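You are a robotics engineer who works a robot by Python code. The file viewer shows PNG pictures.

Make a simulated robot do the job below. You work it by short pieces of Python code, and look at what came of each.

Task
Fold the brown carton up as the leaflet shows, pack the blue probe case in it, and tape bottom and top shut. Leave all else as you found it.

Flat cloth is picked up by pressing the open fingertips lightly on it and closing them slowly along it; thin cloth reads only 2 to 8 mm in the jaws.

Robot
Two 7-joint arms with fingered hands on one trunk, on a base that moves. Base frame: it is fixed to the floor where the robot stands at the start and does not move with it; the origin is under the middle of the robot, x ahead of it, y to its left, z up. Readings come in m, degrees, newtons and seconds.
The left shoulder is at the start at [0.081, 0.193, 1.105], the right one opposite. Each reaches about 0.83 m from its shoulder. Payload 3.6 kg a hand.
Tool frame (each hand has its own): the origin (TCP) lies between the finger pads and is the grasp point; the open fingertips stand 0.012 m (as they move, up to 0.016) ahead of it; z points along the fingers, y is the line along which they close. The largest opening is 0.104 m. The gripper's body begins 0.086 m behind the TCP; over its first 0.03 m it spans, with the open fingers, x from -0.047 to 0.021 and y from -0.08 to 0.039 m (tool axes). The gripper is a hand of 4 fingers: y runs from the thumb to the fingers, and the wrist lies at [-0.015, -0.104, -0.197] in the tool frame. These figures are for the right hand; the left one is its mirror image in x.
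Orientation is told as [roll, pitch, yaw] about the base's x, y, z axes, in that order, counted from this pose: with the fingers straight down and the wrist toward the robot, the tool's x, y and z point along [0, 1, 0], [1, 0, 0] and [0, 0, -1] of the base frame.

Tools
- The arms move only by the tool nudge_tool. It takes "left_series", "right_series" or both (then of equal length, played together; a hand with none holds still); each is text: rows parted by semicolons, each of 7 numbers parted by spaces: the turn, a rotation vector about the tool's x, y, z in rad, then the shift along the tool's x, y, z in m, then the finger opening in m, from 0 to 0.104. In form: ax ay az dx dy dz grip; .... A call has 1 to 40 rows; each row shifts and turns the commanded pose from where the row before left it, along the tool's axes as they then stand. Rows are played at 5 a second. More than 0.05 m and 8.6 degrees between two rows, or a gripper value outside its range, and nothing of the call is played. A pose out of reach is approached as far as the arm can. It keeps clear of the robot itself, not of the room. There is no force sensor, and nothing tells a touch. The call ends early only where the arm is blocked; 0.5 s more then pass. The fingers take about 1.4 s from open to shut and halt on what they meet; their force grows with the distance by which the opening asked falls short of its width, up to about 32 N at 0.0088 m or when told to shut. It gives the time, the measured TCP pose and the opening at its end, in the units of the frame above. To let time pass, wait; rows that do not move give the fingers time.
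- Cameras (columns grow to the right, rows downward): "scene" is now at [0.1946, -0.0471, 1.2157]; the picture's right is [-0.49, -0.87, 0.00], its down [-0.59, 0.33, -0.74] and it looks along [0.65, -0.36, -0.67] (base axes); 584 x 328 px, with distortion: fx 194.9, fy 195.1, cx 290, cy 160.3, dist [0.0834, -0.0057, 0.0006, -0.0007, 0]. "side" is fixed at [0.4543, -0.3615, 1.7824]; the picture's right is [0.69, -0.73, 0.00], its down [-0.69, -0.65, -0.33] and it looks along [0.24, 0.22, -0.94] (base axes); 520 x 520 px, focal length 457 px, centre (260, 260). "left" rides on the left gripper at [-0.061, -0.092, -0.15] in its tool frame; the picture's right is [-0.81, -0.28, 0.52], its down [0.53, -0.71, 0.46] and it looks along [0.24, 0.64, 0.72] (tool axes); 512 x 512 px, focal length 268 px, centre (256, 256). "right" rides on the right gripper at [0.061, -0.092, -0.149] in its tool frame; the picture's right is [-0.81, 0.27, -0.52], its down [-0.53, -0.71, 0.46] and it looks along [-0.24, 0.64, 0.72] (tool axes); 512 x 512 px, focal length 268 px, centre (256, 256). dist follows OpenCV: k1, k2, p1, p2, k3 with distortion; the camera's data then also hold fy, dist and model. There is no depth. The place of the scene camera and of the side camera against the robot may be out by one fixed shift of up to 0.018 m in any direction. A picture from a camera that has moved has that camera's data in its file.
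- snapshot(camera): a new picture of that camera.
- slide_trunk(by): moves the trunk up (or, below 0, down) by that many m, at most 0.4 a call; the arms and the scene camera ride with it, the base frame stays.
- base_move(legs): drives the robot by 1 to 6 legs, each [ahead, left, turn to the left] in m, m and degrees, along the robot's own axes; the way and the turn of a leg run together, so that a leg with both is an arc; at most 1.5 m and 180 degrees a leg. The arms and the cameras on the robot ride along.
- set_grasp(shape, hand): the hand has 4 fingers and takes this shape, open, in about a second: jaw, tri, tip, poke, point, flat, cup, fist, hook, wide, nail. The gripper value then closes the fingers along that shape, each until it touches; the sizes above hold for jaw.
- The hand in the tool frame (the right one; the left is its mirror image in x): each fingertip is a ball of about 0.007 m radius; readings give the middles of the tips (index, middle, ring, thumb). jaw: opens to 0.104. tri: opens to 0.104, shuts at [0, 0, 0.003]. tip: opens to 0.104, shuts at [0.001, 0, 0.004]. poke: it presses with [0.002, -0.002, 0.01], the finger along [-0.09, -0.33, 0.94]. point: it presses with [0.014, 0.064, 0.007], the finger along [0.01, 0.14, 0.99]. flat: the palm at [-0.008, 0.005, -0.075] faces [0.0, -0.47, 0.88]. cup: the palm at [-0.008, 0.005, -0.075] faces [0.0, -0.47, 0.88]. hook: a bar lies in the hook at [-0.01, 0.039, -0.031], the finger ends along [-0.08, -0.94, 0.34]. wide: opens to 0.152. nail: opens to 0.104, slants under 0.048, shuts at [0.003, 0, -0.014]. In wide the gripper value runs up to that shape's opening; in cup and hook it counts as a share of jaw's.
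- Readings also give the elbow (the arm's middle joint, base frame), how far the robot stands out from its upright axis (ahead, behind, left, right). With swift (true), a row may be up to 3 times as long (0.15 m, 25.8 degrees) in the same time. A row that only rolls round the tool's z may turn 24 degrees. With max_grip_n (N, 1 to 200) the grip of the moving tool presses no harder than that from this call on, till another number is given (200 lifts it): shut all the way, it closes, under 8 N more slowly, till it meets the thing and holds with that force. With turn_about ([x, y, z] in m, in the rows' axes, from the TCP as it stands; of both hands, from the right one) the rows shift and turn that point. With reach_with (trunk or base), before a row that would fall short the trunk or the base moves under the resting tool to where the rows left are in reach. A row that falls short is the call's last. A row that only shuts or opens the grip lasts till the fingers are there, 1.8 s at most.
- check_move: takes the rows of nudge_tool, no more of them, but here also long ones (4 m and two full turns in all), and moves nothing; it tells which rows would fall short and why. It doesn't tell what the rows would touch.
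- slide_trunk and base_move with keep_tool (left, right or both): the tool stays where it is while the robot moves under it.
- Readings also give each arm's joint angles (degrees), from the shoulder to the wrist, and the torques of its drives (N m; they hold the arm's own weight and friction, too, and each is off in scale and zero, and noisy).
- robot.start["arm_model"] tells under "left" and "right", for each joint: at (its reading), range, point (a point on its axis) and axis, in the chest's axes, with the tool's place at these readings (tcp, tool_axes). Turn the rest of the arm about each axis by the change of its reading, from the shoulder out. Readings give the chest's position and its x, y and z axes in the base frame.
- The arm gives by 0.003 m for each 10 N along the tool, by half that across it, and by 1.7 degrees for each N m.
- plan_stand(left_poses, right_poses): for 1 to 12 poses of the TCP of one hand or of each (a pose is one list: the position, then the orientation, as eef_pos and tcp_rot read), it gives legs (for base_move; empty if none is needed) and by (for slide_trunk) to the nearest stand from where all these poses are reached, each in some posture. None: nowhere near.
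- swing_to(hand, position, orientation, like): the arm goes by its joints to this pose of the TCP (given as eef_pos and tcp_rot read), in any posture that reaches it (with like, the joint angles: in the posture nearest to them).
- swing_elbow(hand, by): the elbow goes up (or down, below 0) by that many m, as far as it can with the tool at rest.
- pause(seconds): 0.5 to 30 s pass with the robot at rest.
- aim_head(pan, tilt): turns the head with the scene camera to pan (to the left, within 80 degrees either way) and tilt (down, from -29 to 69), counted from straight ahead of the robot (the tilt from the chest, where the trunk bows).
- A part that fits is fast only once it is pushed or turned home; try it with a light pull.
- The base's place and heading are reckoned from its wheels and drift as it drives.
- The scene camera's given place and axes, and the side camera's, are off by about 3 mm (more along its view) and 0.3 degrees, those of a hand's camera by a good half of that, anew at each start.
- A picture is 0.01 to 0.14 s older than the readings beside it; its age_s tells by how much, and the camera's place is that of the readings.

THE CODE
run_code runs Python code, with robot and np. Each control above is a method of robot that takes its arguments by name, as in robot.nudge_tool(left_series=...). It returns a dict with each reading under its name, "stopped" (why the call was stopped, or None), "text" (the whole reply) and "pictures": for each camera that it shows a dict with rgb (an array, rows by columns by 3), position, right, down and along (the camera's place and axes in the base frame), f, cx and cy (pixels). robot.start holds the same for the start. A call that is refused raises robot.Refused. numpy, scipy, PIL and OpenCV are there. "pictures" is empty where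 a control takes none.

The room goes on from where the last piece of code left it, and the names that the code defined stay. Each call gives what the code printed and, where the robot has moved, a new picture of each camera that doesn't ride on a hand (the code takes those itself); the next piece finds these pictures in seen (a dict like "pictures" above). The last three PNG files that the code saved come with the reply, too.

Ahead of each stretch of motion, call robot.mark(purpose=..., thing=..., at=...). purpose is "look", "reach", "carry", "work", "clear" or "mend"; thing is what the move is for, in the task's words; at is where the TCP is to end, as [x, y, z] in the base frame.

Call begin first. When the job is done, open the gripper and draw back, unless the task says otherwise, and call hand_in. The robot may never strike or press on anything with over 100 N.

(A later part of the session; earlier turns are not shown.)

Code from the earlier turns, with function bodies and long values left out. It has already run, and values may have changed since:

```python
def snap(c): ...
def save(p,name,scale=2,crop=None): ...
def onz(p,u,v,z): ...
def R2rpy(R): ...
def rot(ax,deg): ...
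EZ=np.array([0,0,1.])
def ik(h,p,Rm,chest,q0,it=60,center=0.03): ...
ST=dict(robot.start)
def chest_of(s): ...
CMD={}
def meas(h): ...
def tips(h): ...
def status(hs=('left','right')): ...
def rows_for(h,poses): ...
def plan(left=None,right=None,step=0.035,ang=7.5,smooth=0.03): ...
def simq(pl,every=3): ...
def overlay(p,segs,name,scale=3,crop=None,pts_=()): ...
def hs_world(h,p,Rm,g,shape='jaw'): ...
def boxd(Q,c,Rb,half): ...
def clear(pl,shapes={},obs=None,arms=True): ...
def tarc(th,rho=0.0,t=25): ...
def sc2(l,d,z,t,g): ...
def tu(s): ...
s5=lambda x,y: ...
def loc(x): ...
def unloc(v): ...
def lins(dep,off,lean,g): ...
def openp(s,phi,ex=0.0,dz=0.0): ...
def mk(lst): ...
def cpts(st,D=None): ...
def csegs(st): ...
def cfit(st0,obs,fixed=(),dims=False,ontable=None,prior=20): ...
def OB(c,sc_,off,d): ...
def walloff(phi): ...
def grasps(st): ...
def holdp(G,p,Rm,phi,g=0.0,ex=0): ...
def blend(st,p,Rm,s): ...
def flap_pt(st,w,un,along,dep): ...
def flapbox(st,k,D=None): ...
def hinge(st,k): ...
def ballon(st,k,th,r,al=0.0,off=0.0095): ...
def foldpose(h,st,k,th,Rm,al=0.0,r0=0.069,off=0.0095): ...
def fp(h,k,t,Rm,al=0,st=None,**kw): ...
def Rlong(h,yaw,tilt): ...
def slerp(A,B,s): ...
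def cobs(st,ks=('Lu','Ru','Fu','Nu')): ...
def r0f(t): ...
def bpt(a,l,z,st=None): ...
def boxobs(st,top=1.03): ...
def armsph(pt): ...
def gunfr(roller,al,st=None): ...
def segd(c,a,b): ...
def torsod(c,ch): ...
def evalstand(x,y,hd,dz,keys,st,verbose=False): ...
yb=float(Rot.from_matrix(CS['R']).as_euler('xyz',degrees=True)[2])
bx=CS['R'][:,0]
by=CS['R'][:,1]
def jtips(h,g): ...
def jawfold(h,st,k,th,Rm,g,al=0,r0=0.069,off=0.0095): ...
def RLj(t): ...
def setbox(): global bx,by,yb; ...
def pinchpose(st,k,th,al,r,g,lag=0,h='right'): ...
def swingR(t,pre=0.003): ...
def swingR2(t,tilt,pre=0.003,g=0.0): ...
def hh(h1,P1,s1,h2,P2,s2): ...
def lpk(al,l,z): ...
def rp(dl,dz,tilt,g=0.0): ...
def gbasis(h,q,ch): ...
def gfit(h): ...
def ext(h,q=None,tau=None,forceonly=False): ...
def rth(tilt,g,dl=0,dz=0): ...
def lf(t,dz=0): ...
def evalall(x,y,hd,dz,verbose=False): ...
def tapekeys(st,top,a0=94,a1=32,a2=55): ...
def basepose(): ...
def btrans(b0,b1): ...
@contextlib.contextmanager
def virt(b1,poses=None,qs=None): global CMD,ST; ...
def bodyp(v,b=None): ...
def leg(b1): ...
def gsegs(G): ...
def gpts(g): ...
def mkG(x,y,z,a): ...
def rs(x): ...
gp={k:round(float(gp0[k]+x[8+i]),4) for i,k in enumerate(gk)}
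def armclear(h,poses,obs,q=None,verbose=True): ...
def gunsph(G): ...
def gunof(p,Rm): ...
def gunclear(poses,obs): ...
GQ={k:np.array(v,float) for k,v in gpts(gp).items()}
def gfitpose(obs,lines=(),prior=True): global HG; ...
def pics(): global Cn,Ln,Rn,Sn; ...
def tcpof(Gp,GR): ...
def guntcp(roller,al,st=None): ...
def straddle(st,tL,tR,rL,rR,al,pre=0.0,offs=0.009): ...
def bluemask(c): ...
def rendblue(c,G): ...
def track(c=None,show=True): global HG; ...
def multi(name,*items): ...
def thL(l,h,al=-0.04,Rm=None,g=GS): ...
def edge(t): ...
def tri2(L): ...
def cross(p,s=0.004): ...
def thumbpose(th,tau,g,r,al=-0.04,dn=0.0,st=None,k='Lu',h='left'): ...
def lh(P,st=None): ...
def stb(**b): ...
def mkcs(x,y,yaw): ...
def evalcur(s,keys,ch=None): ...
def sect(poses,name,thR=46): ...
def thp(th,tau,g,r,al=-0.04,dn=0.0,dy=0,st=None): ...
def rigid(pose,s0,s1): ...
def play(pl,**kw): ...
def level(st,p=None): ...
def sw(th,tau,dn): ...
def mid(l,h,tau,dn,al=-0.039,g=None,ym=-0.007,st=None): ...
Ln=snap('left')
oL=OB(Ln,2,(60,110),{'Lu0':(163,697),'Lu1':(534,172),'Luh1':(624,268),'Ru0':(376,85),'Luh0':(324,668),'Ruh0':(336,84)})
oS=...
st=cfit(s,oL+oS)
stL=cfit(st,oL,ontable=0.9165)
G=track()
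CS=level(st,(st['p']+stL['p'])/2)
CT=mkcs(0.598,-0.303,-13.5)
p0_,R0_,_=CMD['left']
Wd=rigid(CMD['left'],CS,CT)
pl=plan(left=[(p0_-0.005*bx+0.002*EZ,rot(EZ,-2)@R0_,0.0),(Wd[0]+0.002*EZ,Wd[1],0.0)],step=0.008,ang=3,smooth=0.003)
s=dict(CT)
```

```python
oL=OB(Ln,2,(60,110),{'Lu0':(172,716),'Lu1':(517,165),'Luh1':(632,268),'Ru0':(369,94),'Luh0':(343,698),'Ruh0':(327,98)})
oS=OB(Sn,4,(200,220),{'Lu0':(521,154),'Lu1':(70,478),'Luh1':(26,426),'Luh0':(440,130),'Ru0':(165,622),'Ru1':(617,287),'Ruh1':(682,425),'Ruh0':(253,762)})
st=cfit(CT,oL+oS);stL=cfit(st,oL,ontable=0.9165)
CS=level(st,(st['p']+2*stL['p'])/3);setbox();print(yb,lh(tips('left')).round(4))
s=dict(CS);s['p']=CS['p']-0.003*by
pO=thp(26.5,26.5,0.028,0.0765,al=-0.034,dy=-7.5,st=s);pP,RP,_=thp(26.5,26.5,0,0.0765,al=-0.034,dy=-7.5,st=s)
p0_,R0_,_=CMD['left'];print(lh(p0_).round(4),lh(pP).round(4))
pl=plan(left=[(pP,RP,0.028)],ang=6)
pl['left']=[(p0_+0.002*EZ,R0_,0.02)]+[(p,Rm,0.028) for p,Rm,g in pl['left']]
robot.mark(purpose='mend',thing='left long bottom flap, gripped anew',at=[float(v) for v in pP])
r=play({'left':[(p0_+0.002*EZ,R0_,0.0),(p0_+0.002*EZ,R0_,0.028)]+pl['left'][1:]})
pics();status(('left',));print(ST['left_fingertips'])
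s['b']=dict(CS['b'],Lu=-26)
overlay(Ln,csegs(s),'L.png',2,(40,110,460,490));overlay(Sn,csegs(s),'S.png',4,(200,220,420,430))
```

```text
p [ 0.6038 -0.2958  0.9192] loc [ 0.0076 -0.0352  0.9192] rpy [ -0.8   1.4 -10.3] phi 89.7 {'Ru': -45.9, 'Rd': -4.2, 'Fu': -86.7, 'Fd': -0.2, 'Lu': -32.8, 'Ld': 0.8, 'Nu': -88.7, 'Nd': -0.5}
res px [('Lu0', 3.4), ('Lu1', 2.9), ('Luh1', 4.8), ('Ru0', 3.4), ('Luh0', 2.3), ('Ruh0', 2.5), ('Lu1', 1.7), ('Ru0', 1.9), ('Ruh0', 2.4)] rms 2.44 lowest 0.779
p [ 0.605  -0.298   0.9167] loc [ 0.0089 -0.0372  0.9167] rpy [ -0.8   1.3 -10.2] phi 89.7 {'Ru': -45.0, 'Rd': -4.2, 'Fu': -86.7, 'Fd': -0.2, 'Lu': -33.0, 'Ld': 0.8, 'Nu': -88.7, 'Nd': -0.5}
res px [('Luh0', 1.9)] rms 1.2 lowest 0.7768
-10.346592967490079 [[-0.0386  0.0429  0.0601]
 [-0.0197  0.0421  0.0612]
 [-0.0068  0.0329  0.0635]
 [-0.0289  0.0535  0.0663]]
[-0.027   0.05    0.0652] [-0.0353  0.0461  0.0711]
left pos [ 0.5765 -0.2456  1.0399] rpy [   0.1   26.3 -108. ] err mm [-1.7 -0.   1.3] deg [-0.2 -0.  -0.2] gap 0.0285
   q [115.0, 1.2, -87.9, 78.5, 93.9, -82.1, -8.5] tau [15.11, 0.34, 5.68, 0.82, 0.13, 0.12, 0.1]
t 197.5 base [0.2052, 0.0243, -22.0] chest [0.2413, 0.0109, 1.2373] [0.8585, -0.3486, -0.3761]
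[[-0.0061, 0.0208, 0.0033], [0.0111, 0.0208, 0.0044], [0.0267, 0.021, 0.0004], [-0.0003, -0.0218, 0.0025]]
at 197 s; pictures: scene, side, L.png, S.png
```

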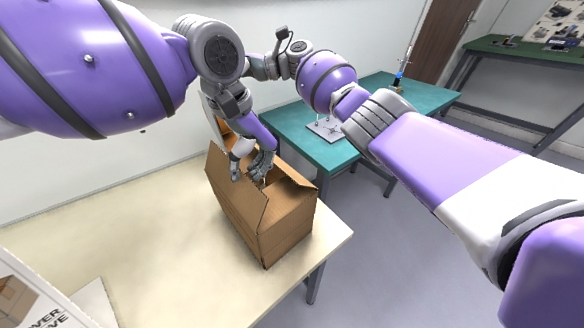

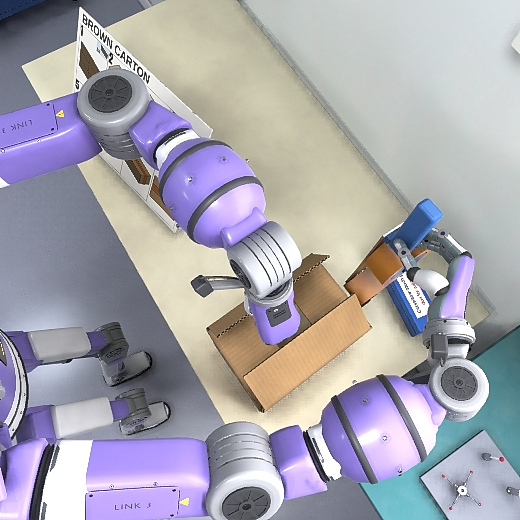

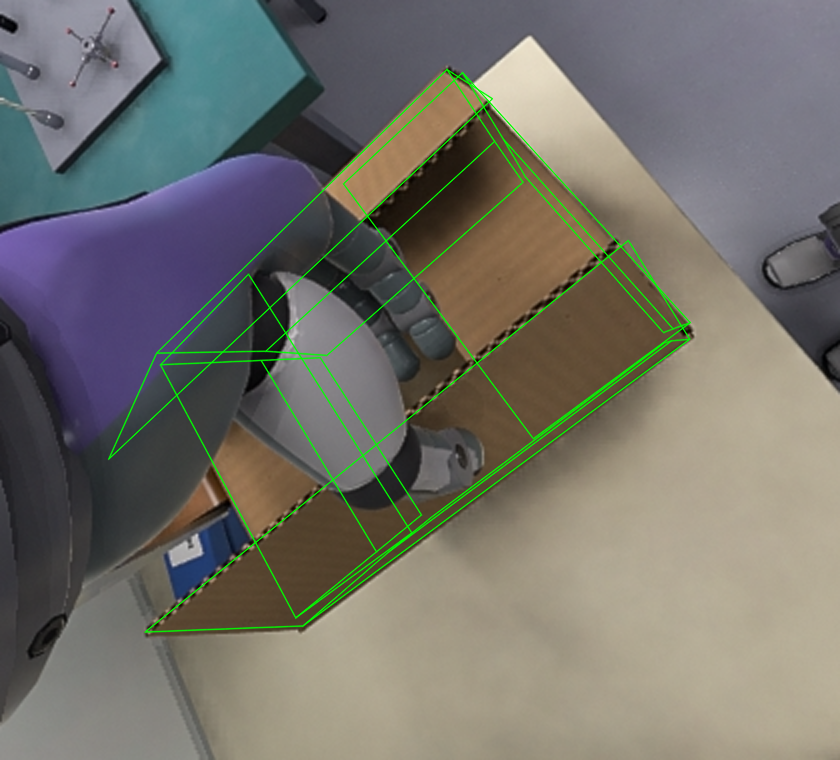

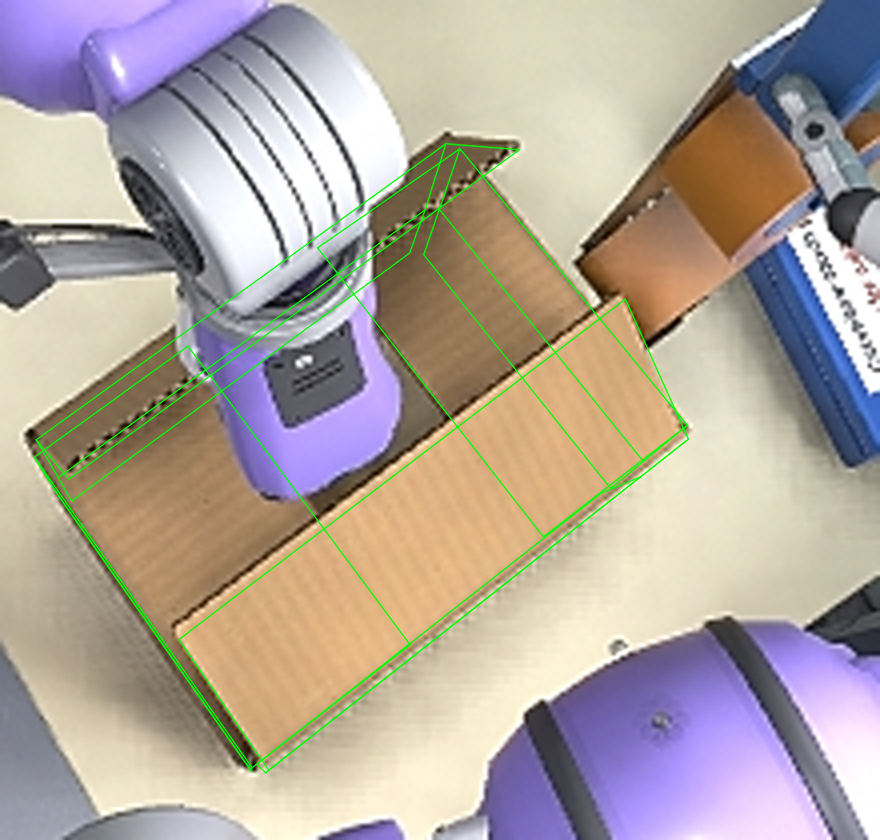

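```python
oL=OB(Ln,2,(40,110),{'Lu0':(146,636),'Lu1':(621,247),'Luh1':(689,340),'Ru0':(487,101),'Luh0':(301,631),'Ruh0':(447,70)})
oS=OB(Sn,4,(200,220),{'Lu0':(517,143),'Lu1':(64,471),'Luh1':(29,431),'Luh0':(446,134),'Ru0':(174,628),'Ru1':(625,295),'Ruh1':(688,430),'Ruh0':(258,768)})
st=cfit(s,oL+oS,ontable=0.916);stL=cfit(st,oL,ontable=0.9165)
CS=level(st,(st['p']+2*stL['p'])/3);CS['b']['Lu']=(st['b']['Lu']+stL['b']['Lu'])/2;setbox()
p,Rm=meas('left')
for s_ in(stL,st,CS):
    c,R_,hf=flapbox(s_,'Lu');nn=R_[:,2]*np.sign(R_[:,2]@by);P=p+Rm@[0,0,0.003];print('TCP off flap centre plane %.4f'%((P-c)@nn+0.002),'r %.4f'%((P-c)@R_[:,1]+0.04225))
keysC=[(33,28,0.004),(41,28,0.004),(48,24,0.004),(54,17,0.004),(59,10,0.004),(64,3,0.0035),(69,-4,0.003),(74,-10,0.003),(79,-15,0.003),(84,-20,0.003),(88,-23,0.003)]
for th,tau,dn in keysC:
    r_=0.0765-0.007*np.radians(th-tau);p,Rm,g=thp(th,tau,0,r_,al=-0.034,dy=-7.5)
    c,rr=hs_world('left',p,Rm,0.003);s=stb(Lu=-th)
    dL=boxd(c[:15],*flapbox(s,'Lu'))-rr[:15];dR=boxd(c,*flapbox(s,'Ru'))-rr
    print(th,tau,'thumb',lh(c[15]).round(4),'finger',lh(c[5]).round(3),'dL %.4f (%d) dR %.4f (%d)'%(dL.min(),dL.argmin(),dR.min(),dR.argmin()))
```

```text
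p [ 0.6052 -0.2981  0.9173] loc [ 0.0091 -0.0374  0.9173] rpy [ -0.1   0.1 -10.4] phi 89.6 {'Ru': -45.4, 'Rd': -4.2, 'Fu': -86.7, 'Fd': -0.2, 'Lu': -26.4, 'Ld': 0.8, 'Nu': -88.7, 'Nd': -0.5}
res px [('Lu0', 1.8), ('Lu1', 4.1), ('Luh1', 2.8), ('Ru0', 2.6), ('Ru0', 1.6), ('Ruh0', 2.2)] rms 1.86 lowest 0.781
p [ 0.6055 -0.2991  0.9162] loc [ 0.0096 -0.0383  0.9162] rpy [ -0.1   0.2 -10.1] phi 89.3 {'Ru': -45.3, 'Rd': -4.2, 'Fu': -86.7, 'Fd': -0.2, 'Lu': -26.6, 'Ld': 0.8, 'Nu': -88.7, 'Nd': -0.5}
res px [] rms 1.25 lowest 0.7797
TCP off flap centre plane -0.0006 r 0.0790
TCP off flap centre plane -0.0024 r 0.0785
TCP off flap centre plane -0.0010 r 0.0794
33 28 thumb [-0.034   0.0507  0.0685] finger [-0.025  0.034  0.059] dL 0.0010 (0) dR 0.0197 (12)
41 28 thumb [-0.034   0.0421  0.0625] finger [-0.025  0.025  0.053] dL 0.0006 (0) dR 0.0097 (12)
48 24 thumb [-0.034   0.0358  0.056 ] finger [-0.025  0.018  0.048] dL -0.0004 (0) dR 0.0048 (7)
54 17 thumb [-0.034   0.0314  0.0497] finger [-0.025  0.013  0.043] dL -0.0024 (0) dR 0.0038 (7)
59 10 thumb [-0.034   0.0285  0.0442] finger [-0.025  0.01   0.04 ] dL -0.0049 (0) dR 0.0044 (7)
64 3 thumb [-0.034   0.0262  0.0385] finger [-0.025  0.007  0.037] dL -0.0060 (0) dR 0.0053 (7)
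69 -4 thumb [-0.034   0.0245  0.0328] finger [-0.025  0.005  0.033] dL -0.0057 (0) dR 0.0066 (7)
74 -10 thumb [-0.034   0.0231  0.0271] finger [-0.025  0.004  0.029] dL -0.0029 (0) dR 0.0075 (7)
79 -15 thumb [-0.034   0.0222  0.0215] finger [-0.025  0.003  0.025] dL 0.0001 (5) dR 0.0078 (12)
84 -20 thumb [-0.034   0.0218  0.0159] finger [-0.025  0.003  0.021] dL 0.0033 (5) dR 0.0092 (12)
88 -23 thumb [-0.034   0.0217  0.0115] finger [-0.025  0.003  0.018] dL 0.0057 (5) dR 0.0104 (12)
at 197 s; pictures: none, as the robot has not moved
```

```python
p0_,R0_,_=CMD['left'];pC=p0_+R0_@[0,0,0.002]
r0=0.077;AL=-0.034
def ck(th,tau,g,dn,dy=-7.5,r=None):
    return thp(th,tau,g,r or r0-0.007*np.radians(th-tau),al=AL,dn=dn,dy=dy)
Wc=[ck(27.5,26.5,0,0.003)]+[ck(*k) for k in[(34,28,0,0.004),(41,28,0,0.004),(48,24,0,0.004),(54,17,0,0.004),(59,10,0,0.004),(65,2.5,0.010,0.004,-6),(71,-5.5,0.010,0.0035,-4.5),(77,-13,0.010,0.0035,-3),(83,-20,0.010,0.0035,-1.5),(89,-24,0.010,0.0035,0),(89,-24,0.010,0.0035,0)]]
Wr=[ck(*k) for k in[(78,-24,0.010,0.002,0,0.0645),(66,-24,0.010,0.001,0,0.066),(54,-24,0.010,0,0,0.0675),(42,-24,0.010,0,0,0.069)]]
Wr+=[mid(0.022,0.078,-19,0,AL,0.028,0),mid(0.010,0.080,-12,0,AL,0.042,0),mid(0.002,0.078,-5,0,AL,0.054,0),mid(0,0.075,0,0,AL,0.054,0)]
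print(lh(pC).round(4),lh(Wc[0][0]).round(4))
for p,Rm,g in Wr:
    c,rr=hs_world('left',p,Rm,g);s=stb(Lu=-43)
    dL=boxd(c,*flapbox(s,'Lu'))-rr;dR=boxd(c,*flapbox(s,'Ru'))-rr;print('thumb',lh(c[15]).round(4),'finger',lh(c[5]).round(3),'dL %.4f (%d) dR %.4f (%d)'%(dL.min(),dL.argmin(),dR.min(),dR.argmin()))
def rowmax(h,W):
    A=np.array([[float(v) for v in rw.split()] for rw in rows_for(h,W).split(';')]);return np.degrees(np.linalg.norm(A[:,:3],axis=1)).max().round(2),np.linalg.norm(A[:,3:6],axis=1).max().round(4)
print(rowmax('left',Wc+Wr));clear({'left':Wc+Wr})
robot.mark(purpose='work',thing='left long bottom flap of the carton',at=[float(v) for v in Wc[-1][0]])
r=play({'left':[(pC,R0_,0.028),(pC,R0_,0.0)]},max_grip_n=22);status(('left',));print(ST['left_fingertips'])
Ln=snap('left');overlay(Ln,csegs(CS),'L.png',1.3,(40,110,460,490))
```

```text
[-0.0363  0.0483  0.0693] [-0.0353  0.0476  0.068 ]
thumb [-0.034   0.0233  0.0204] finger [-0.023  0.     0.03 ] dL -0.0037 (17) dR 0.0146 (1)
thumb [-0.034   0.0279  0.0342] finger [-0.023  0.005  0.044] dL -0.0087 (16) dR 0.0193 (1)
thumb [-0.034   0.0353  0.0471] finger [-0.023  0.012  0.056] dL -0.0037 (15) dR 0.0300 (5)
thumb [-0.034   0.0452  0.0574] finger [-0.023  0.022  0.067] dL -0.0001 (15) dR 0.0407 (0)
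thumb [-0.034   0.0423  0.071 ] finger [-0.023  0.001  0.084] dL 0.0071 (15) dR 0.0301 (0)
thumb [-0.034   0.0379  0.0741] finger [-0.023 -0.018  0.085] dL 0.0063 (15) dR 0.0190 (5)
thumb [-0.034   0.0364  0.075 ] finger [-0.023 -0.032  0.08 ] dL 0.0063 (15) dR 0.0128 (5)
thumb [-0.034   0.0345  0.075 ] finger [-0.023 -0.034  0.074] dL 0.0055 (15) dR 0.0078 (5)
(np.float64(8.14), np.float64(0.0197))
left pos [ 0.5763 -0.2443  1.0379] rpy [   0.1   26.3 -108.1] err mm [-2.2  0.4  1.1] deg [-0.2 -0.  -0.3] gap 0.0003
   q [114.8, 1.3, -88.0, 78.6, 93.8, -82.0, -8.7] tau [15.79, -0.14, 5.77, 1.14, 0.29, 0.06, 0.08]
t 199.4 base [0.2052, 0.0243, -22.0] chest [0.2412, 0.0108, 1.2373] [0.8585, -0.3486, -0.376]
[[-0.0049, 0.0059, 0.0036], [0.0115, 0.0039, 0.0033], [0.0259, 0.0017, -0.0009], [-0.0009, -0.0076, 0.0019]]
at 199 s; pictures: scene, side, L.png
```

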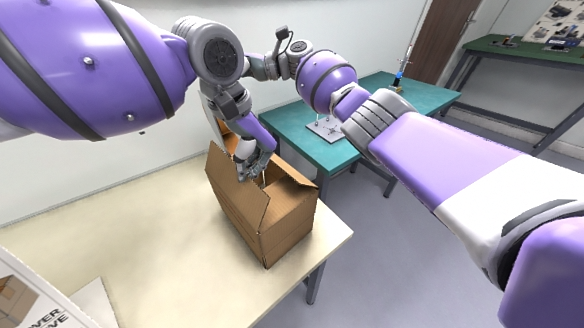

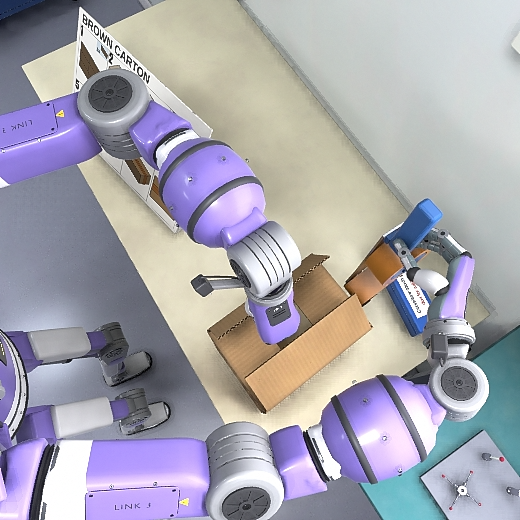

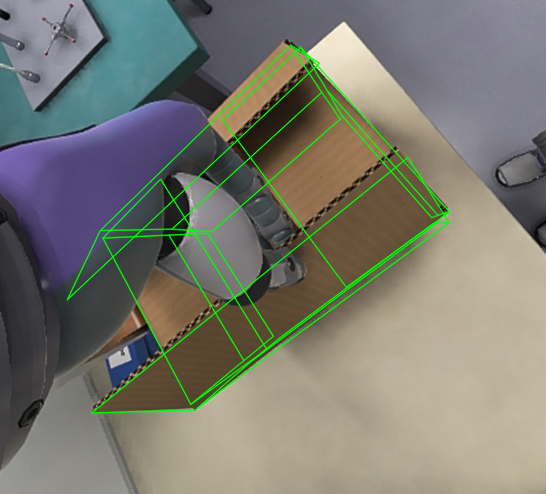

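```python
r=play({'left':Wc[:-1]})
pics();status(('left',));print(ext('left',forceonly=True),ST['left_fingertips'],lh(tips('left')).round(4))
s=stb(Lu=-89)
multi('M.png',(Ln,csegs(s),1.5,(0,100,512,512)),(Cn,csegs(s),4,(190,115,340,275)))
```

```text
left pos [ 0.5724 -0.2823  0.9855] rpy [  -0.1  -24.  -100.5] err mm [-1.6 -0.8  3.4] deg [ 0.   0.1 -0.1] gap 0.0118
   q [88.5, 24.7, -80.2, 101.2, 76.3, -32.8, -8.3] tau [12.09, -0.59, 3.58, 2.55, 0.14, 0.03, -0.12]
t 202.1 base [0.2052, 0.0243, -22.0] chest [0.2407, 0.0112, 1.2365] [0.8579, -0.3484, -0.3776]
[0.25 3.08 6.67] [[-0.0064, 0.012, 0.0036], [0.0108, 0.0119, 0.0043], [0.0283, 0.0138, 0.0005], [0.0002, -0.0126, 0.0018]] [[-0.0419 -0.0022  0.0196]
 [-0.0247 -0.0024  0.0189]
 [-0.0072 -0.0026  0.0231]
 [-0.0352  0.021   0.0112]]
at 202 s; pictures: scene, side, M.png
```

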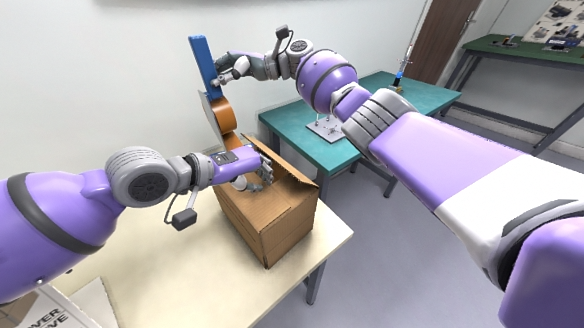

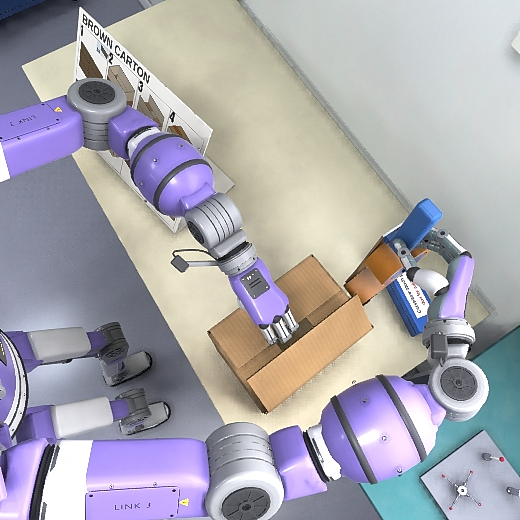

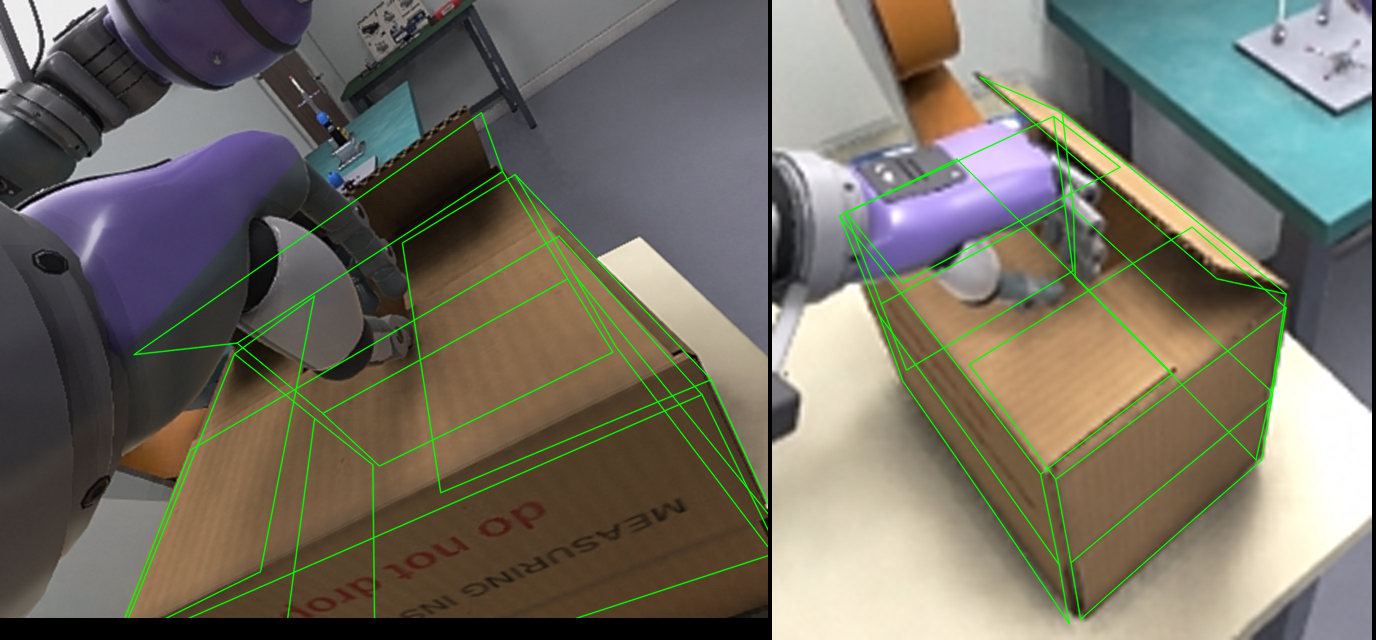

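```python
oL=OB(Ln,1.5,(0,100),{'Luh1':(680,355),'Ru0':(464,105)})
oC=OB(Cn,4,(190,115),{'Luh1':(1048-772,468),'Lu1':(1174-772,370),'Ru0':(1208-772,260),'Ru1':(976-772,73),'Ruh0':(1286-772,290),'Ld1':(1076-772,612),'Nd1':(1260-772,460)})
oS=OB(Sn,1,(0,0),{'Luh0':(313,254.5),'Luh1':(207.5,329.5),'Ru1':(357,294.5),'Ruh1':(373.5,327),'Ruh0':(266,413.5),'Ru0':(245.5,380)})
st=cfit(stb(Lu=-89),oL+oS+oC,ontable=0.916)
CS=level(st,st['p']+[0,-0.0015,0]);setbox();print(lh(tips('left')).round(4))
Wr=[ck(*k) for k in[(78,-24,0.010,0.002,0,0.0635),(66,-24,0.010,0.001,0,0.065),(54,-24,0.010,0,0,0.0665),(41,-24,0.010,0,0,0.068)]]
Wr+=[mid(0.024,0.080,-19,0,AL,0.028,0),mid(0.011,0.083,-12,0,AL,0.044,0),mid(0.002,0.081,-5,0,AL,0.058,0),mid(0,0.078,0,0,AL,0.058,0)]
print(rowmax('left',Wr),lh(CMD['left'][0]).round(4),lh(Wr[0][0]).round(4))
robot.mark(purpose='reach',thing='both long bottom flaps of the carton',at=[float(v) for v in Wr[-1][0]])
r=play({'left':Wr},max_grip_n=200)
pics();status(('left',));print(ext('left',forceonly=True),lh(tips('left')).round(4))
s=stb(Lu=-44)
overlay(Ln,csegs(s),'L.png',2,(40,150,512,512));overlay(Sn,csegs(s),'S.png',4,(200,220,420,430))
```

```text
p [ 0.6057 -0.3     0.9198] loc [ 0.0099 -0.0392  0.9198] rpy [ 0.3  0.1 -9.9] phi 89.6 {'Ru': -45.2, 'Rd': -4.2, 'Fu': -86.7, 'Fd': -0.2, 'Lu': -91.4, 'Ld': -2.6, 'Nu': -88.7, 'Nd': 0.5}
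res px [('Luh1', 16.2), ('Ru0', 5.8), ('Luh1', 1.9), ('Ruh0', 2.9), ('Ru0', 3.6)] rms 4.7 lowest 0.7834
[[-0.0427  0.0008  0.0196]
 [-0.0255  0.0004  0.0189]
 [-0.008   0.      0.0231]
 [-0.0359  0.0239  0.0112]]
(np.float64(7.0), np.float64(0.0212)) [-0.0347  0.0142  0.0146] [-0.034   0.0141  0.028 ]
left pos [ 0.5703 -0.2955  1.0488] rpy [   0.3    0.2 -100.1] err mm [-2.   0.1  0.3] deg [ 0.1 -0.3 -0.2] gap 0.0563
   q [107.7, 10.2, -81.8, 89.9, 84.6, -60.5, 1.2] tau [15.71, 0.02, 6.32, 2.11, 0.1, 0.56, 0.08]
t 204.2 base [0.2052, 0.0243, -22.0] chest [0.2412, 0.0117, 1.2384] [0.8585, -0.3485, -0.3763]
[0.13 0.67 0.31] [[-0.0419 -0.0355  0.0765]
 [-0.025  -0.0363  0.0764]
 [-0.0082 -0.0366  0.0799]
 [-0.036   0.0374  0.0787]]
at 204 s; pictures: scene, side, L.png, S.png
```

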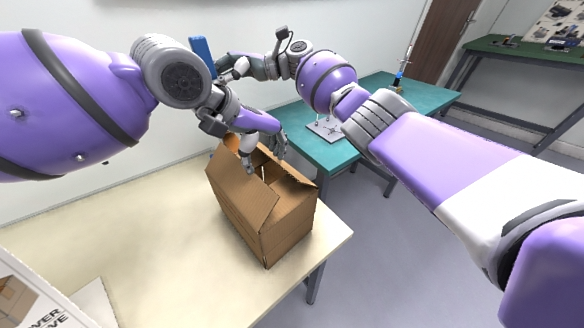

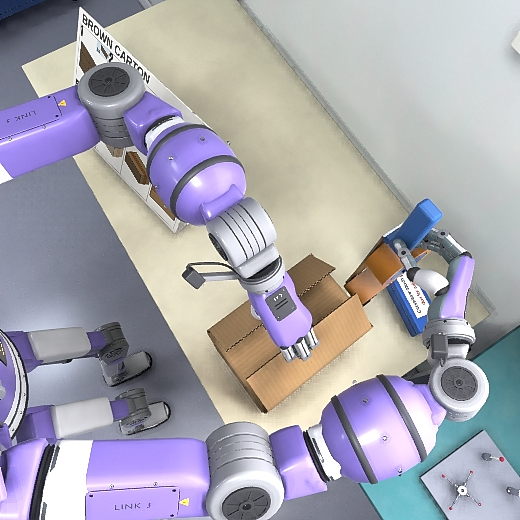

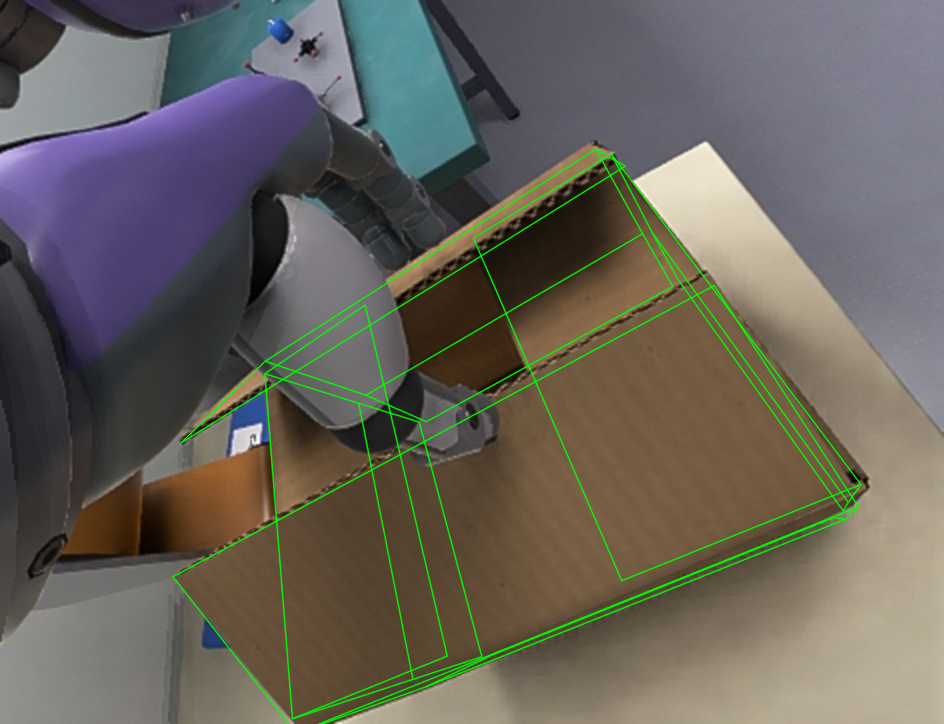

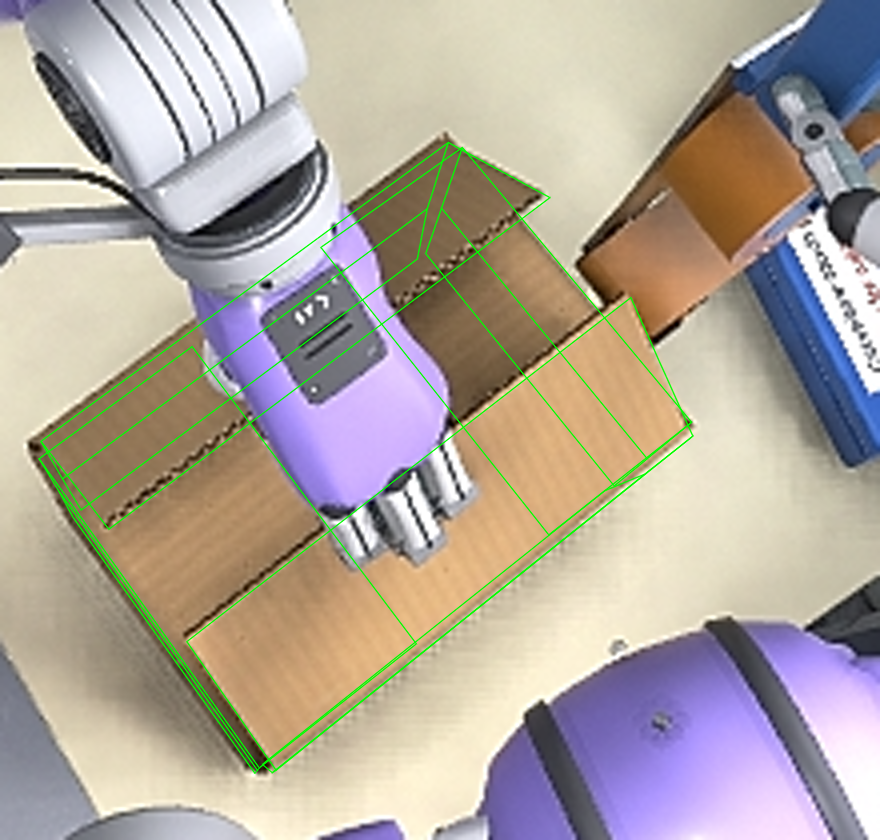

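```python
oL=OB(Ln,2,(40,150),{'Lu0':(176,576),'Lu1':(709,275),'Luh1':(858,489),'Ru0':(613,153),'Ru1':(182,438),'Ruh0':(592,143)})
oS=OB(Sn,4,(200,220),{'Lu0':(541,193),'Lu1':(104,523),'Luh1':(32,439),'Luh0':(444,134),'Ru0':(185,636),'Ru1':(628,295),'Ruh1':(690,429),'Ruh0':(268,771)})
st=cfit(stb(Lu=-44),oL+oS,ontable=0.916);stL=cfit(st,oL,ontable=0.9165)
CS=level(st,(st['p']+stL['p'])/2);setbox();print(lh(tips('left')).round(4))
AL=-0.068;GS=0.054
W=[mid(0,h,0,dn,al,GS,0) for h,dn,al in[(0.076,0,-0.048),(0.071,0,-0.062),(0.062,0,AL),(0.052,0.002,AL),(0.041,0.004,AL),(0.030,0.006,AL),(0.019,0.0075,AL),(0.0098,0.0085,AL)]]
print(rowmax('left',W));clear({'left':W})
robot.mark(purpose='work',thing='both long bottom flaps of the carton',at=[float(v) for v in W[-1][0]])
r=play({'left':W})
pics();status(('left',));print(ext('left',forceonly=True),ST['left_fingertips'],lh(tips('left')).round(4))
s=stb(Lu=-90,Ru=-90,Fu=-90,Nu=-90)
multi('M.png',(Ln,csegs(s),1.5,(0,130,512,512)),(Sn,csegs(s),3,(200,220,420,430)))
```

```text
p [ 0.6044 -0.3004  0.9184] loc [ 0.0086 -0.0398  0.9184] rpy [-0.   0.3 -9.3] phi 89.4 {'Ru': -43.8, 'Rd': -4.2, 'Fu': -86.7, 'Fd': -0.2, 'Lu': -44.7, 'Ld': -2.6, 'Nu': -88.7, 'Nd': 0.5}
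res px [('Lu0', 2.8), ('Lu1', 2.5), ('Luh1', 7.0), ('Ru0', 4.2), ('Ru1', 3.7), ('Lu1', 2.3), ('Luh1', 1.6), ('Ru0', 2.5), ('Ruh0', 1.8)] rms 2.91 lowest 0.7819
p [ 0.6038 -0.3034  0.9156] loc [ 0.0083 -0.0427  0.9156] rpy [-0.   0.4 -9.1] phi 89.6 {'Ru': -43.7, 'Rd': -4.2, 'Fu': -86.7, 'Fd': -0.2, 'Lu': -43.4, 'Ld': -2.6, 'Nu': -88.7, 'Nd': 0.5}
res px [('Ru0', 1.8)] rms 1.04 lowest 0.7789
[[-0.0408 -0.0344  0.0765]
 [-0.0239 -0.0354  0.0764]
 [-0.0071 -0.0358  0.0799]
 [-0.0341  0.0384  0.0787]]
(np.float64(0.6), np.float64(0.0157))
left pos [ 0.5342 -0.2913  0.981 ] rpy [  0.1  -0.2 -99.4] err mm [-2.8 -0.5  9.2] deg [-0.2 -0.1 -0.1] gap 0.0519
   q [102.0, 10.2, -87.7, 96.0, 73.9, -54.7, 10.1] tau [7.87, -0.7, -1.96, 0.9, 0.31, -1.21, -0.17]
t 206.2 base [0.2052, 0.0243, -22.0] chest [0.2409, 0.0118, 1.2363] [0.8577, -0.3484, -0.3781]
[ 1.17  2.3  20.8 ] [[-0.0059, 0.0333, 0.0033], [0.0106, 0.0327, 0.0036], [0.0273, 0.0352, 0.0013], [0.0, -0.0328, 0.0037]] [[-0.0767 -0.0342  0.0103]
 [-0.0602 -0.0336  0.01  ]
 [-0.0435 -0.0361  0.0124]
 [-0.0707  0.0319  0.0097]]
at 206 s; pictures: scene, side, M.png
```

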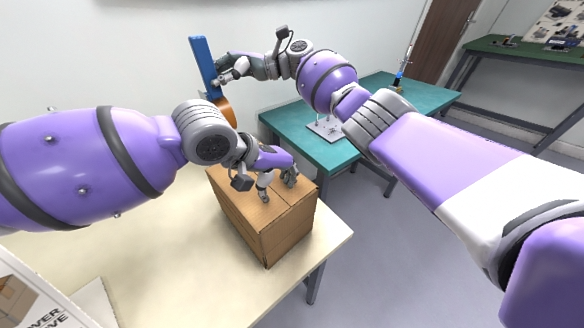

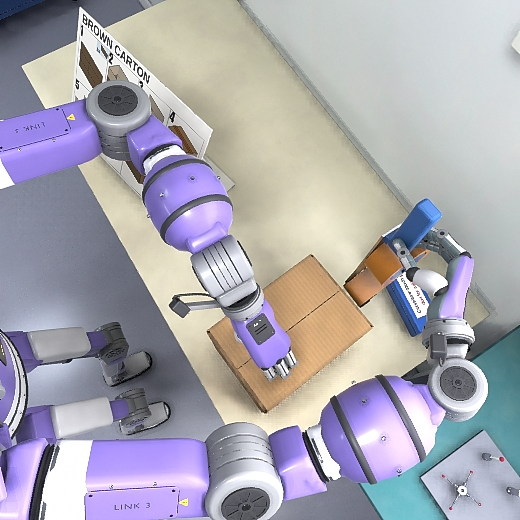

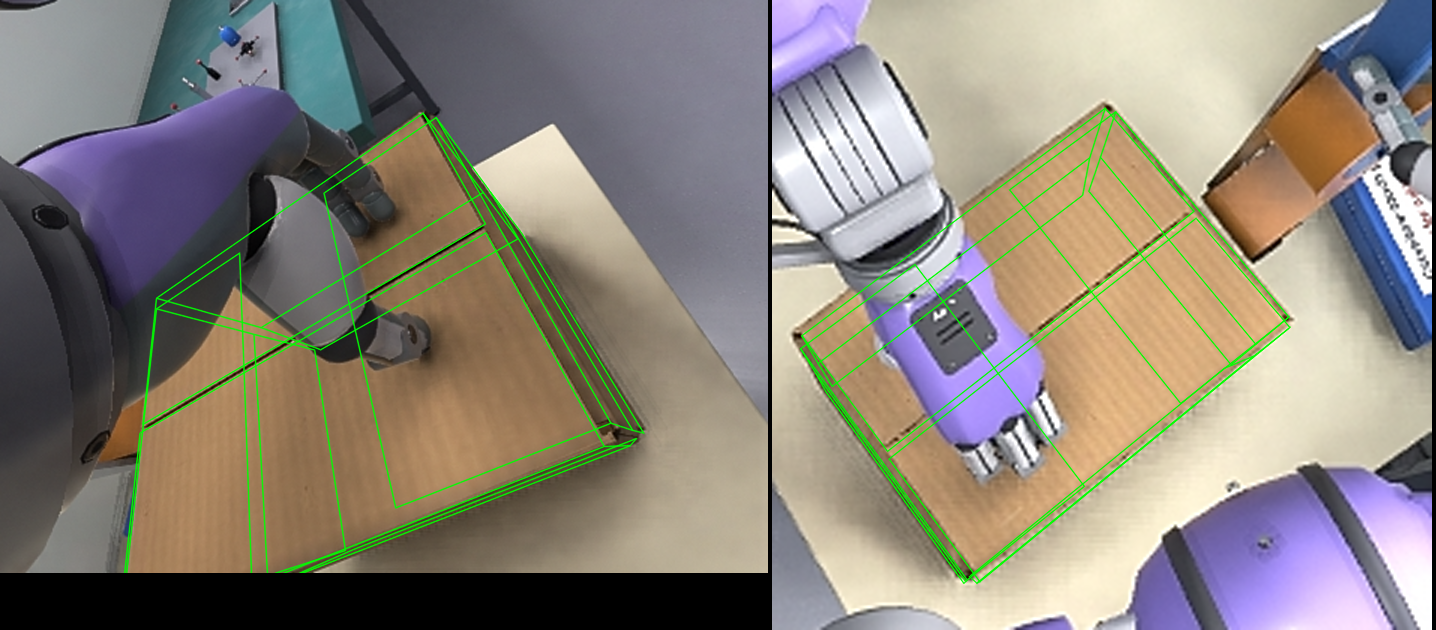

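```python
print(gp,GQ)
G=track()
save(Sn,'S.png',8,(295,205,425,345));save(Rn,'R.png',2,(100,130,512,512))
```

```text
{'rh': 0.1049, 'rb': 0.0578, 'rr': 0.0528, 'bh': 0.0121, 'bb': 0.0241, 'h0': 0.1641, 'h1': 0.2928, 'hb': 0.0316, 'hw': 0.0099, 'hz': 0.0133, 'rro': 0.0122} {'ro_t': array([ 0.    ,  0.    , -0.0255]), 'ro_b': array([0.    , 0.    , 0.0255]), 'bl_t': array([ 0.0121,  0.0241, -0.025 ]), 'rc_t': array([ 0.1049,  0.0578, -0.025 ]), 'he_tf': array([ 0.2928,  0.0415, -0.0133]), 'he_tn': array([ 0.2928,  0.0217, -0.0133]), 'he_bn': array([0.2928, 0.0217, 0.0133]), 'he_bf': array([0.2928, 0.0415, 0.0133]), 'hs_tf': array([ 0.1641,  0.0415, -0.0133]), 'hs_tn': array([ 0.1641,  0.0217, -0.0133]), 'hub': array([ 0.1049,  0.0578, -0.0285]), 'bl_b': array([0.0121, 0.0241, 0.025 ])}
in hand [-1.3 17.6 11.3] tcp [ 0.2049  0.0317 -0.0025] res 15.5 | roller al 0.1492 l -0.0135 z 0.9448 alpha 93.8 axis yaw -3.6 roll -0.2
at 206 s; pictures: S.png, R.png
```

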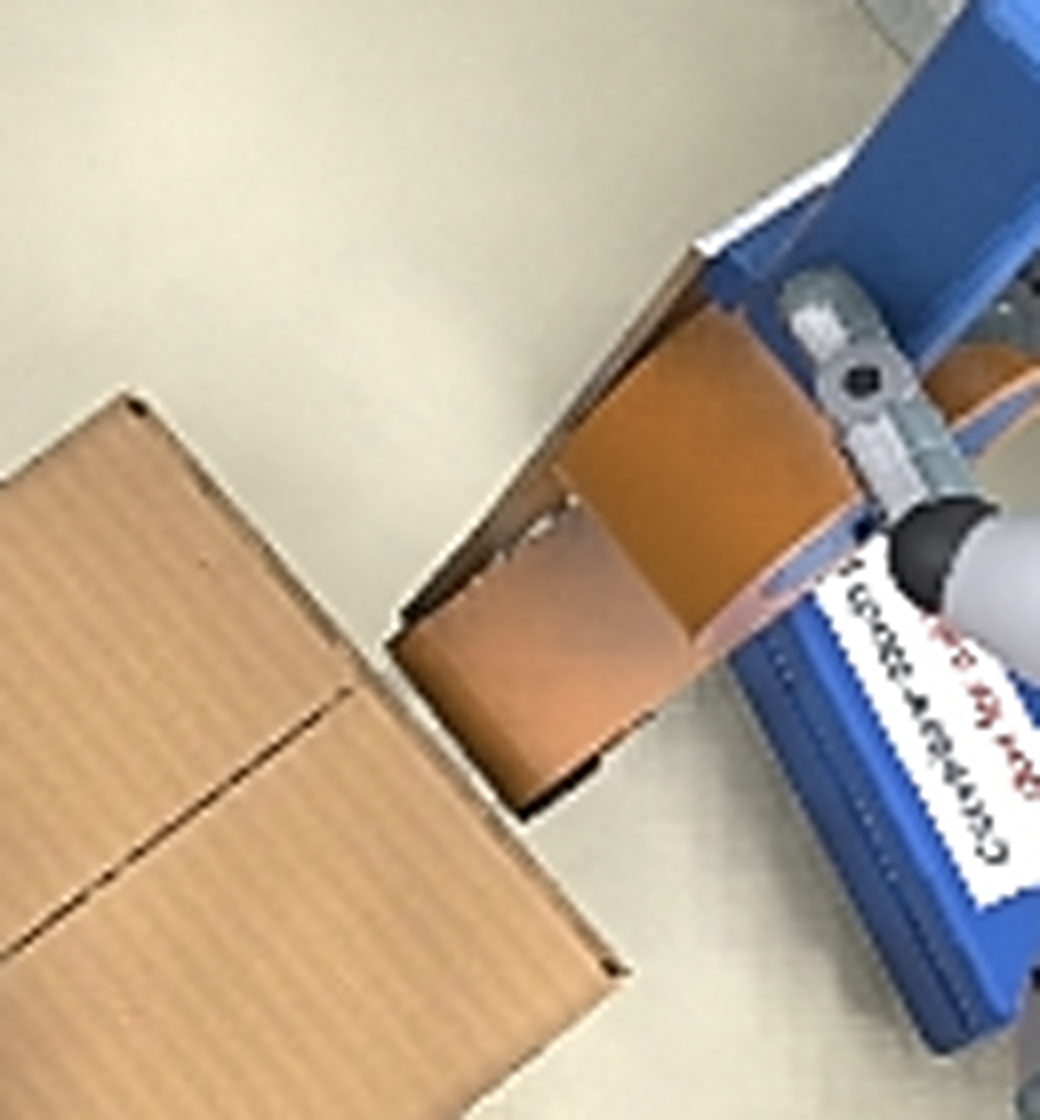

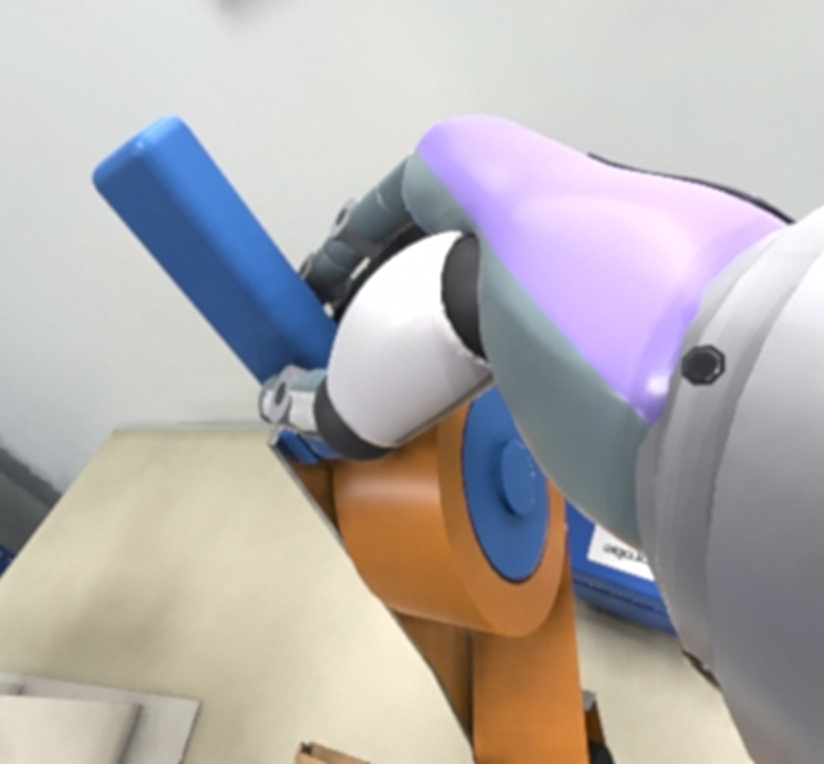

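```python
def sp(x,y,z,sc=8,off=(295,205)):return onz(Sn,off[0]+x/sc,off[1]+y/sc,z)
cl,cr,se=sp(128,393,0.967),sp(628,972,0.967),sp(352,688,0.9695)
sn=onz(Sn,200+(886-772)/3,220+447/3,0.9695)
print('far corners',lh(cl).round(4),lh(cr).round(4),'seam',lh(se).round(4),lh(sn).round(4),'yaw seam',np.degrees(np.arctan2(*(se-sn)[[1,0]])),'yaw wall',np.degrees(np.arctan2(*(cl-cr)[[1,0]]))-90,yb)
rl,rr_=sp(388,650,0.947),sp(522,822,0.947);print('roller front',lh(rl).round(4),lh(rr_).round(4),np.linalg.norm(rl-rr_),np.degrees(np.arctan2(*(rl-rr_)[[1,0]]))-90)
multi('M.png',(Sn,gsegs(G),5,(320,200,450,330)),(Rn,gsegs(G)+csegs(stb(Lu=-90,Ru=-90,Fu=-90,Nu=-90)),2.5,(200,260,512,512)))
for a0 in(90,92,94):
    for al in(0.140,0.132):
        p,Rm=guntcp(bpt(al,0,0.9175),a0);q,e,m,pt=ik('right',p,Rm,chest_of(ST),np.array(ST['right_joint angles'],float));print(a0,al,p.round(3),'%.4f'%e,q.round())
```

```text
far corners [ 0.1202  0.0893 -0.0005] [ 0.1205 -0.0843 -0.0005] seam [0.114  0.0026 0.002 ] [-0.115   0.0039  0.002 ] yaw seam -9.693496946087171 yaw wall -9.255146869889373 -9.347859884559595
roller front [ 0.1337  0.0067 -0.0205] [ 0.131  -0.0434 -0.0205] 0.050215536916805484 -12.41476272424569
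90 0.14 [ 0.773 -0.332  1.122] 0.0000 [ 81.  21. -12.  47.  99. -74.  -2.]
90 0.132 [ 0.765 -0.331  1.122] 0.0000 [ 79.  22. -12.  51. 100. -74.   0.]
92 0.14 [ 0.78  -0.333  1.121] 0.0000 [ 84.  20. -13.  43.  99. -75.  -2.]
92 0.132 [ 0.772 -0.332  1.121] 0.0000 [ 81.  21. -13.  48.  99. -74.   0.]
94 0.14 [ 0.787 -0.335  1.12 ] 0.0000 [ 86.  19. -14.  38.  98. -75.  -2.]
94 0.132 [ 0.779 -0.333  1.12 ] 0.0000 [ 84.  20. -14.  43.  99. -75.   0.]
at 206 s; pictures: M.png
```

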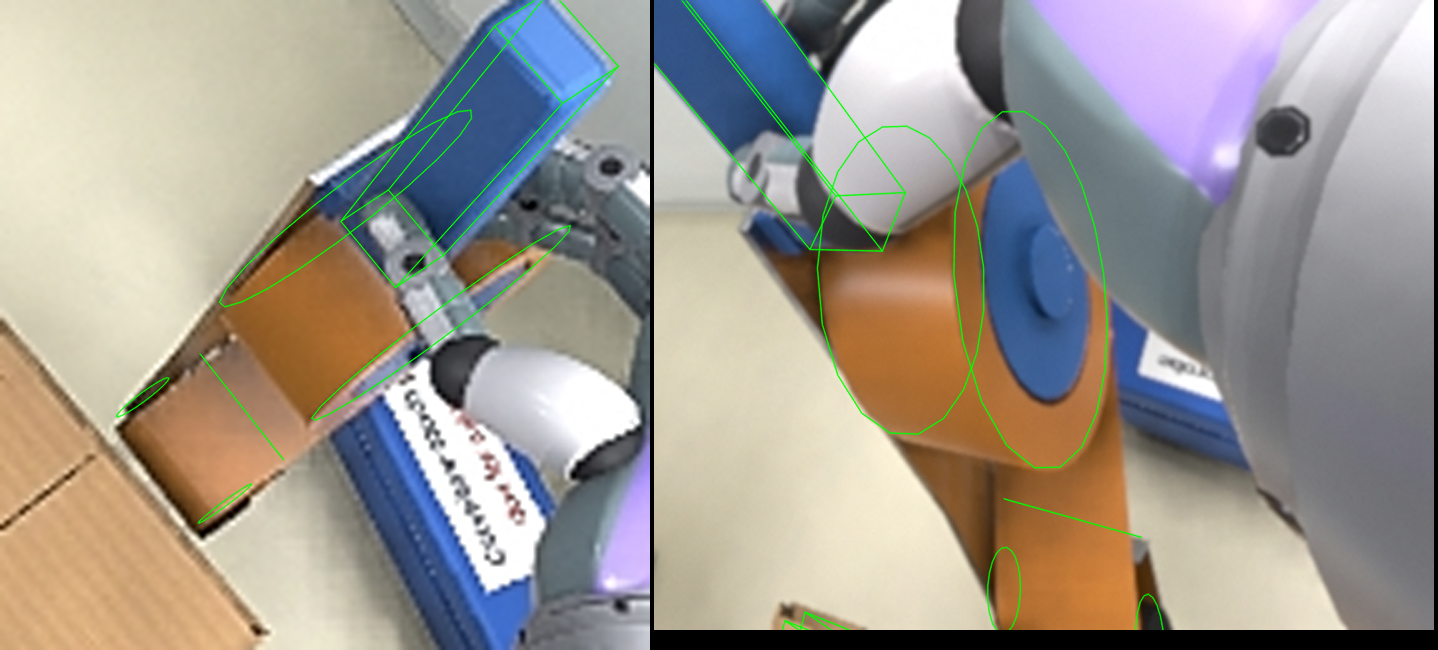

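```python
CR=dict(CS);CR['b']=dict(CS['b'],Lu=-90,Ru=-90,Fu=-90,Nu=-90);CR['p']=CS['p']+0.0035*bx+0.007*by;CR['R']=rot(EZ,-9.4);TOP=0.970
def trk(c=None):
    global CS
    k=CS;CS=CR
    try:G=track(c)
    finally:CS=k
    return G
RB=np.array([0.0010,-0.0012,-0.0003])  # commanded minus measured, right arm
def gk(al,z,a,l=0.0):
    p,Rm=guntcp(bpt(al,l,z,CR),a,CR);return (p+RB,Rm,0.0)
W=[gk(0.143,0.914,93)]
pl=plan(right=W,step=0.012,ang=3);clear(pl);print(len(pl['right']))
robot.mark(purpose='carry',thing='tape gun, to the far wall of the carton',at=[float(v) for v in W[-1][0]])
r=play(pl)
pics();status(('right',));G=trk();print(ext('right',forceonly=True),ext('left',forceonly=True),ST['right_fingertips'])
multi('M.png',(Sn,gsegs(G)+csegs(CR),5,(295,205,425,345)),(Rn,gsegs(G)+csegs(CR),2.2,(150,200,512,512)))
```

```text
4
right pos [ 0.7926 -0.3281  1.1151] rpy [72.  -8.  -6.4] err mm [ 0.4  1.4 -1.5] deg [-0.2 -0.  -0.1] gap 0.0122
   q [89.5, 24.4, -37.4, 37.4, 121.0, -67.2, -6.8] tau [24.47, 3.2, 6.48, 4.41, 2.24, 0.42, 0.17]
t 207.6 base [0.2052, 0.0242, -22.0] chest [0.2411, 0.0115, 1.2362] [0.8575, -0.3483, -0.3786]
in hand [-1.8 17.8 10.2] tcp [ 0.2042  0.0337 -0.0015] res 14.2 | roller al 0.1468 l -0.0001 z 0.9120 alpha 91.8 axis yaw -0.4 roll 0.1
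[ 1.5   2.16 -4.78] [ 1.83  0.25 19.14] [[0.007, 0.0156, 0.0042], [-0.0111, 0.0129, 0.0042], [-0.0286, 0.0102, -0.0001], [0.0002, -0.0158, 0.0034]]
at 208 s; pictures: scene, side, M.png
```

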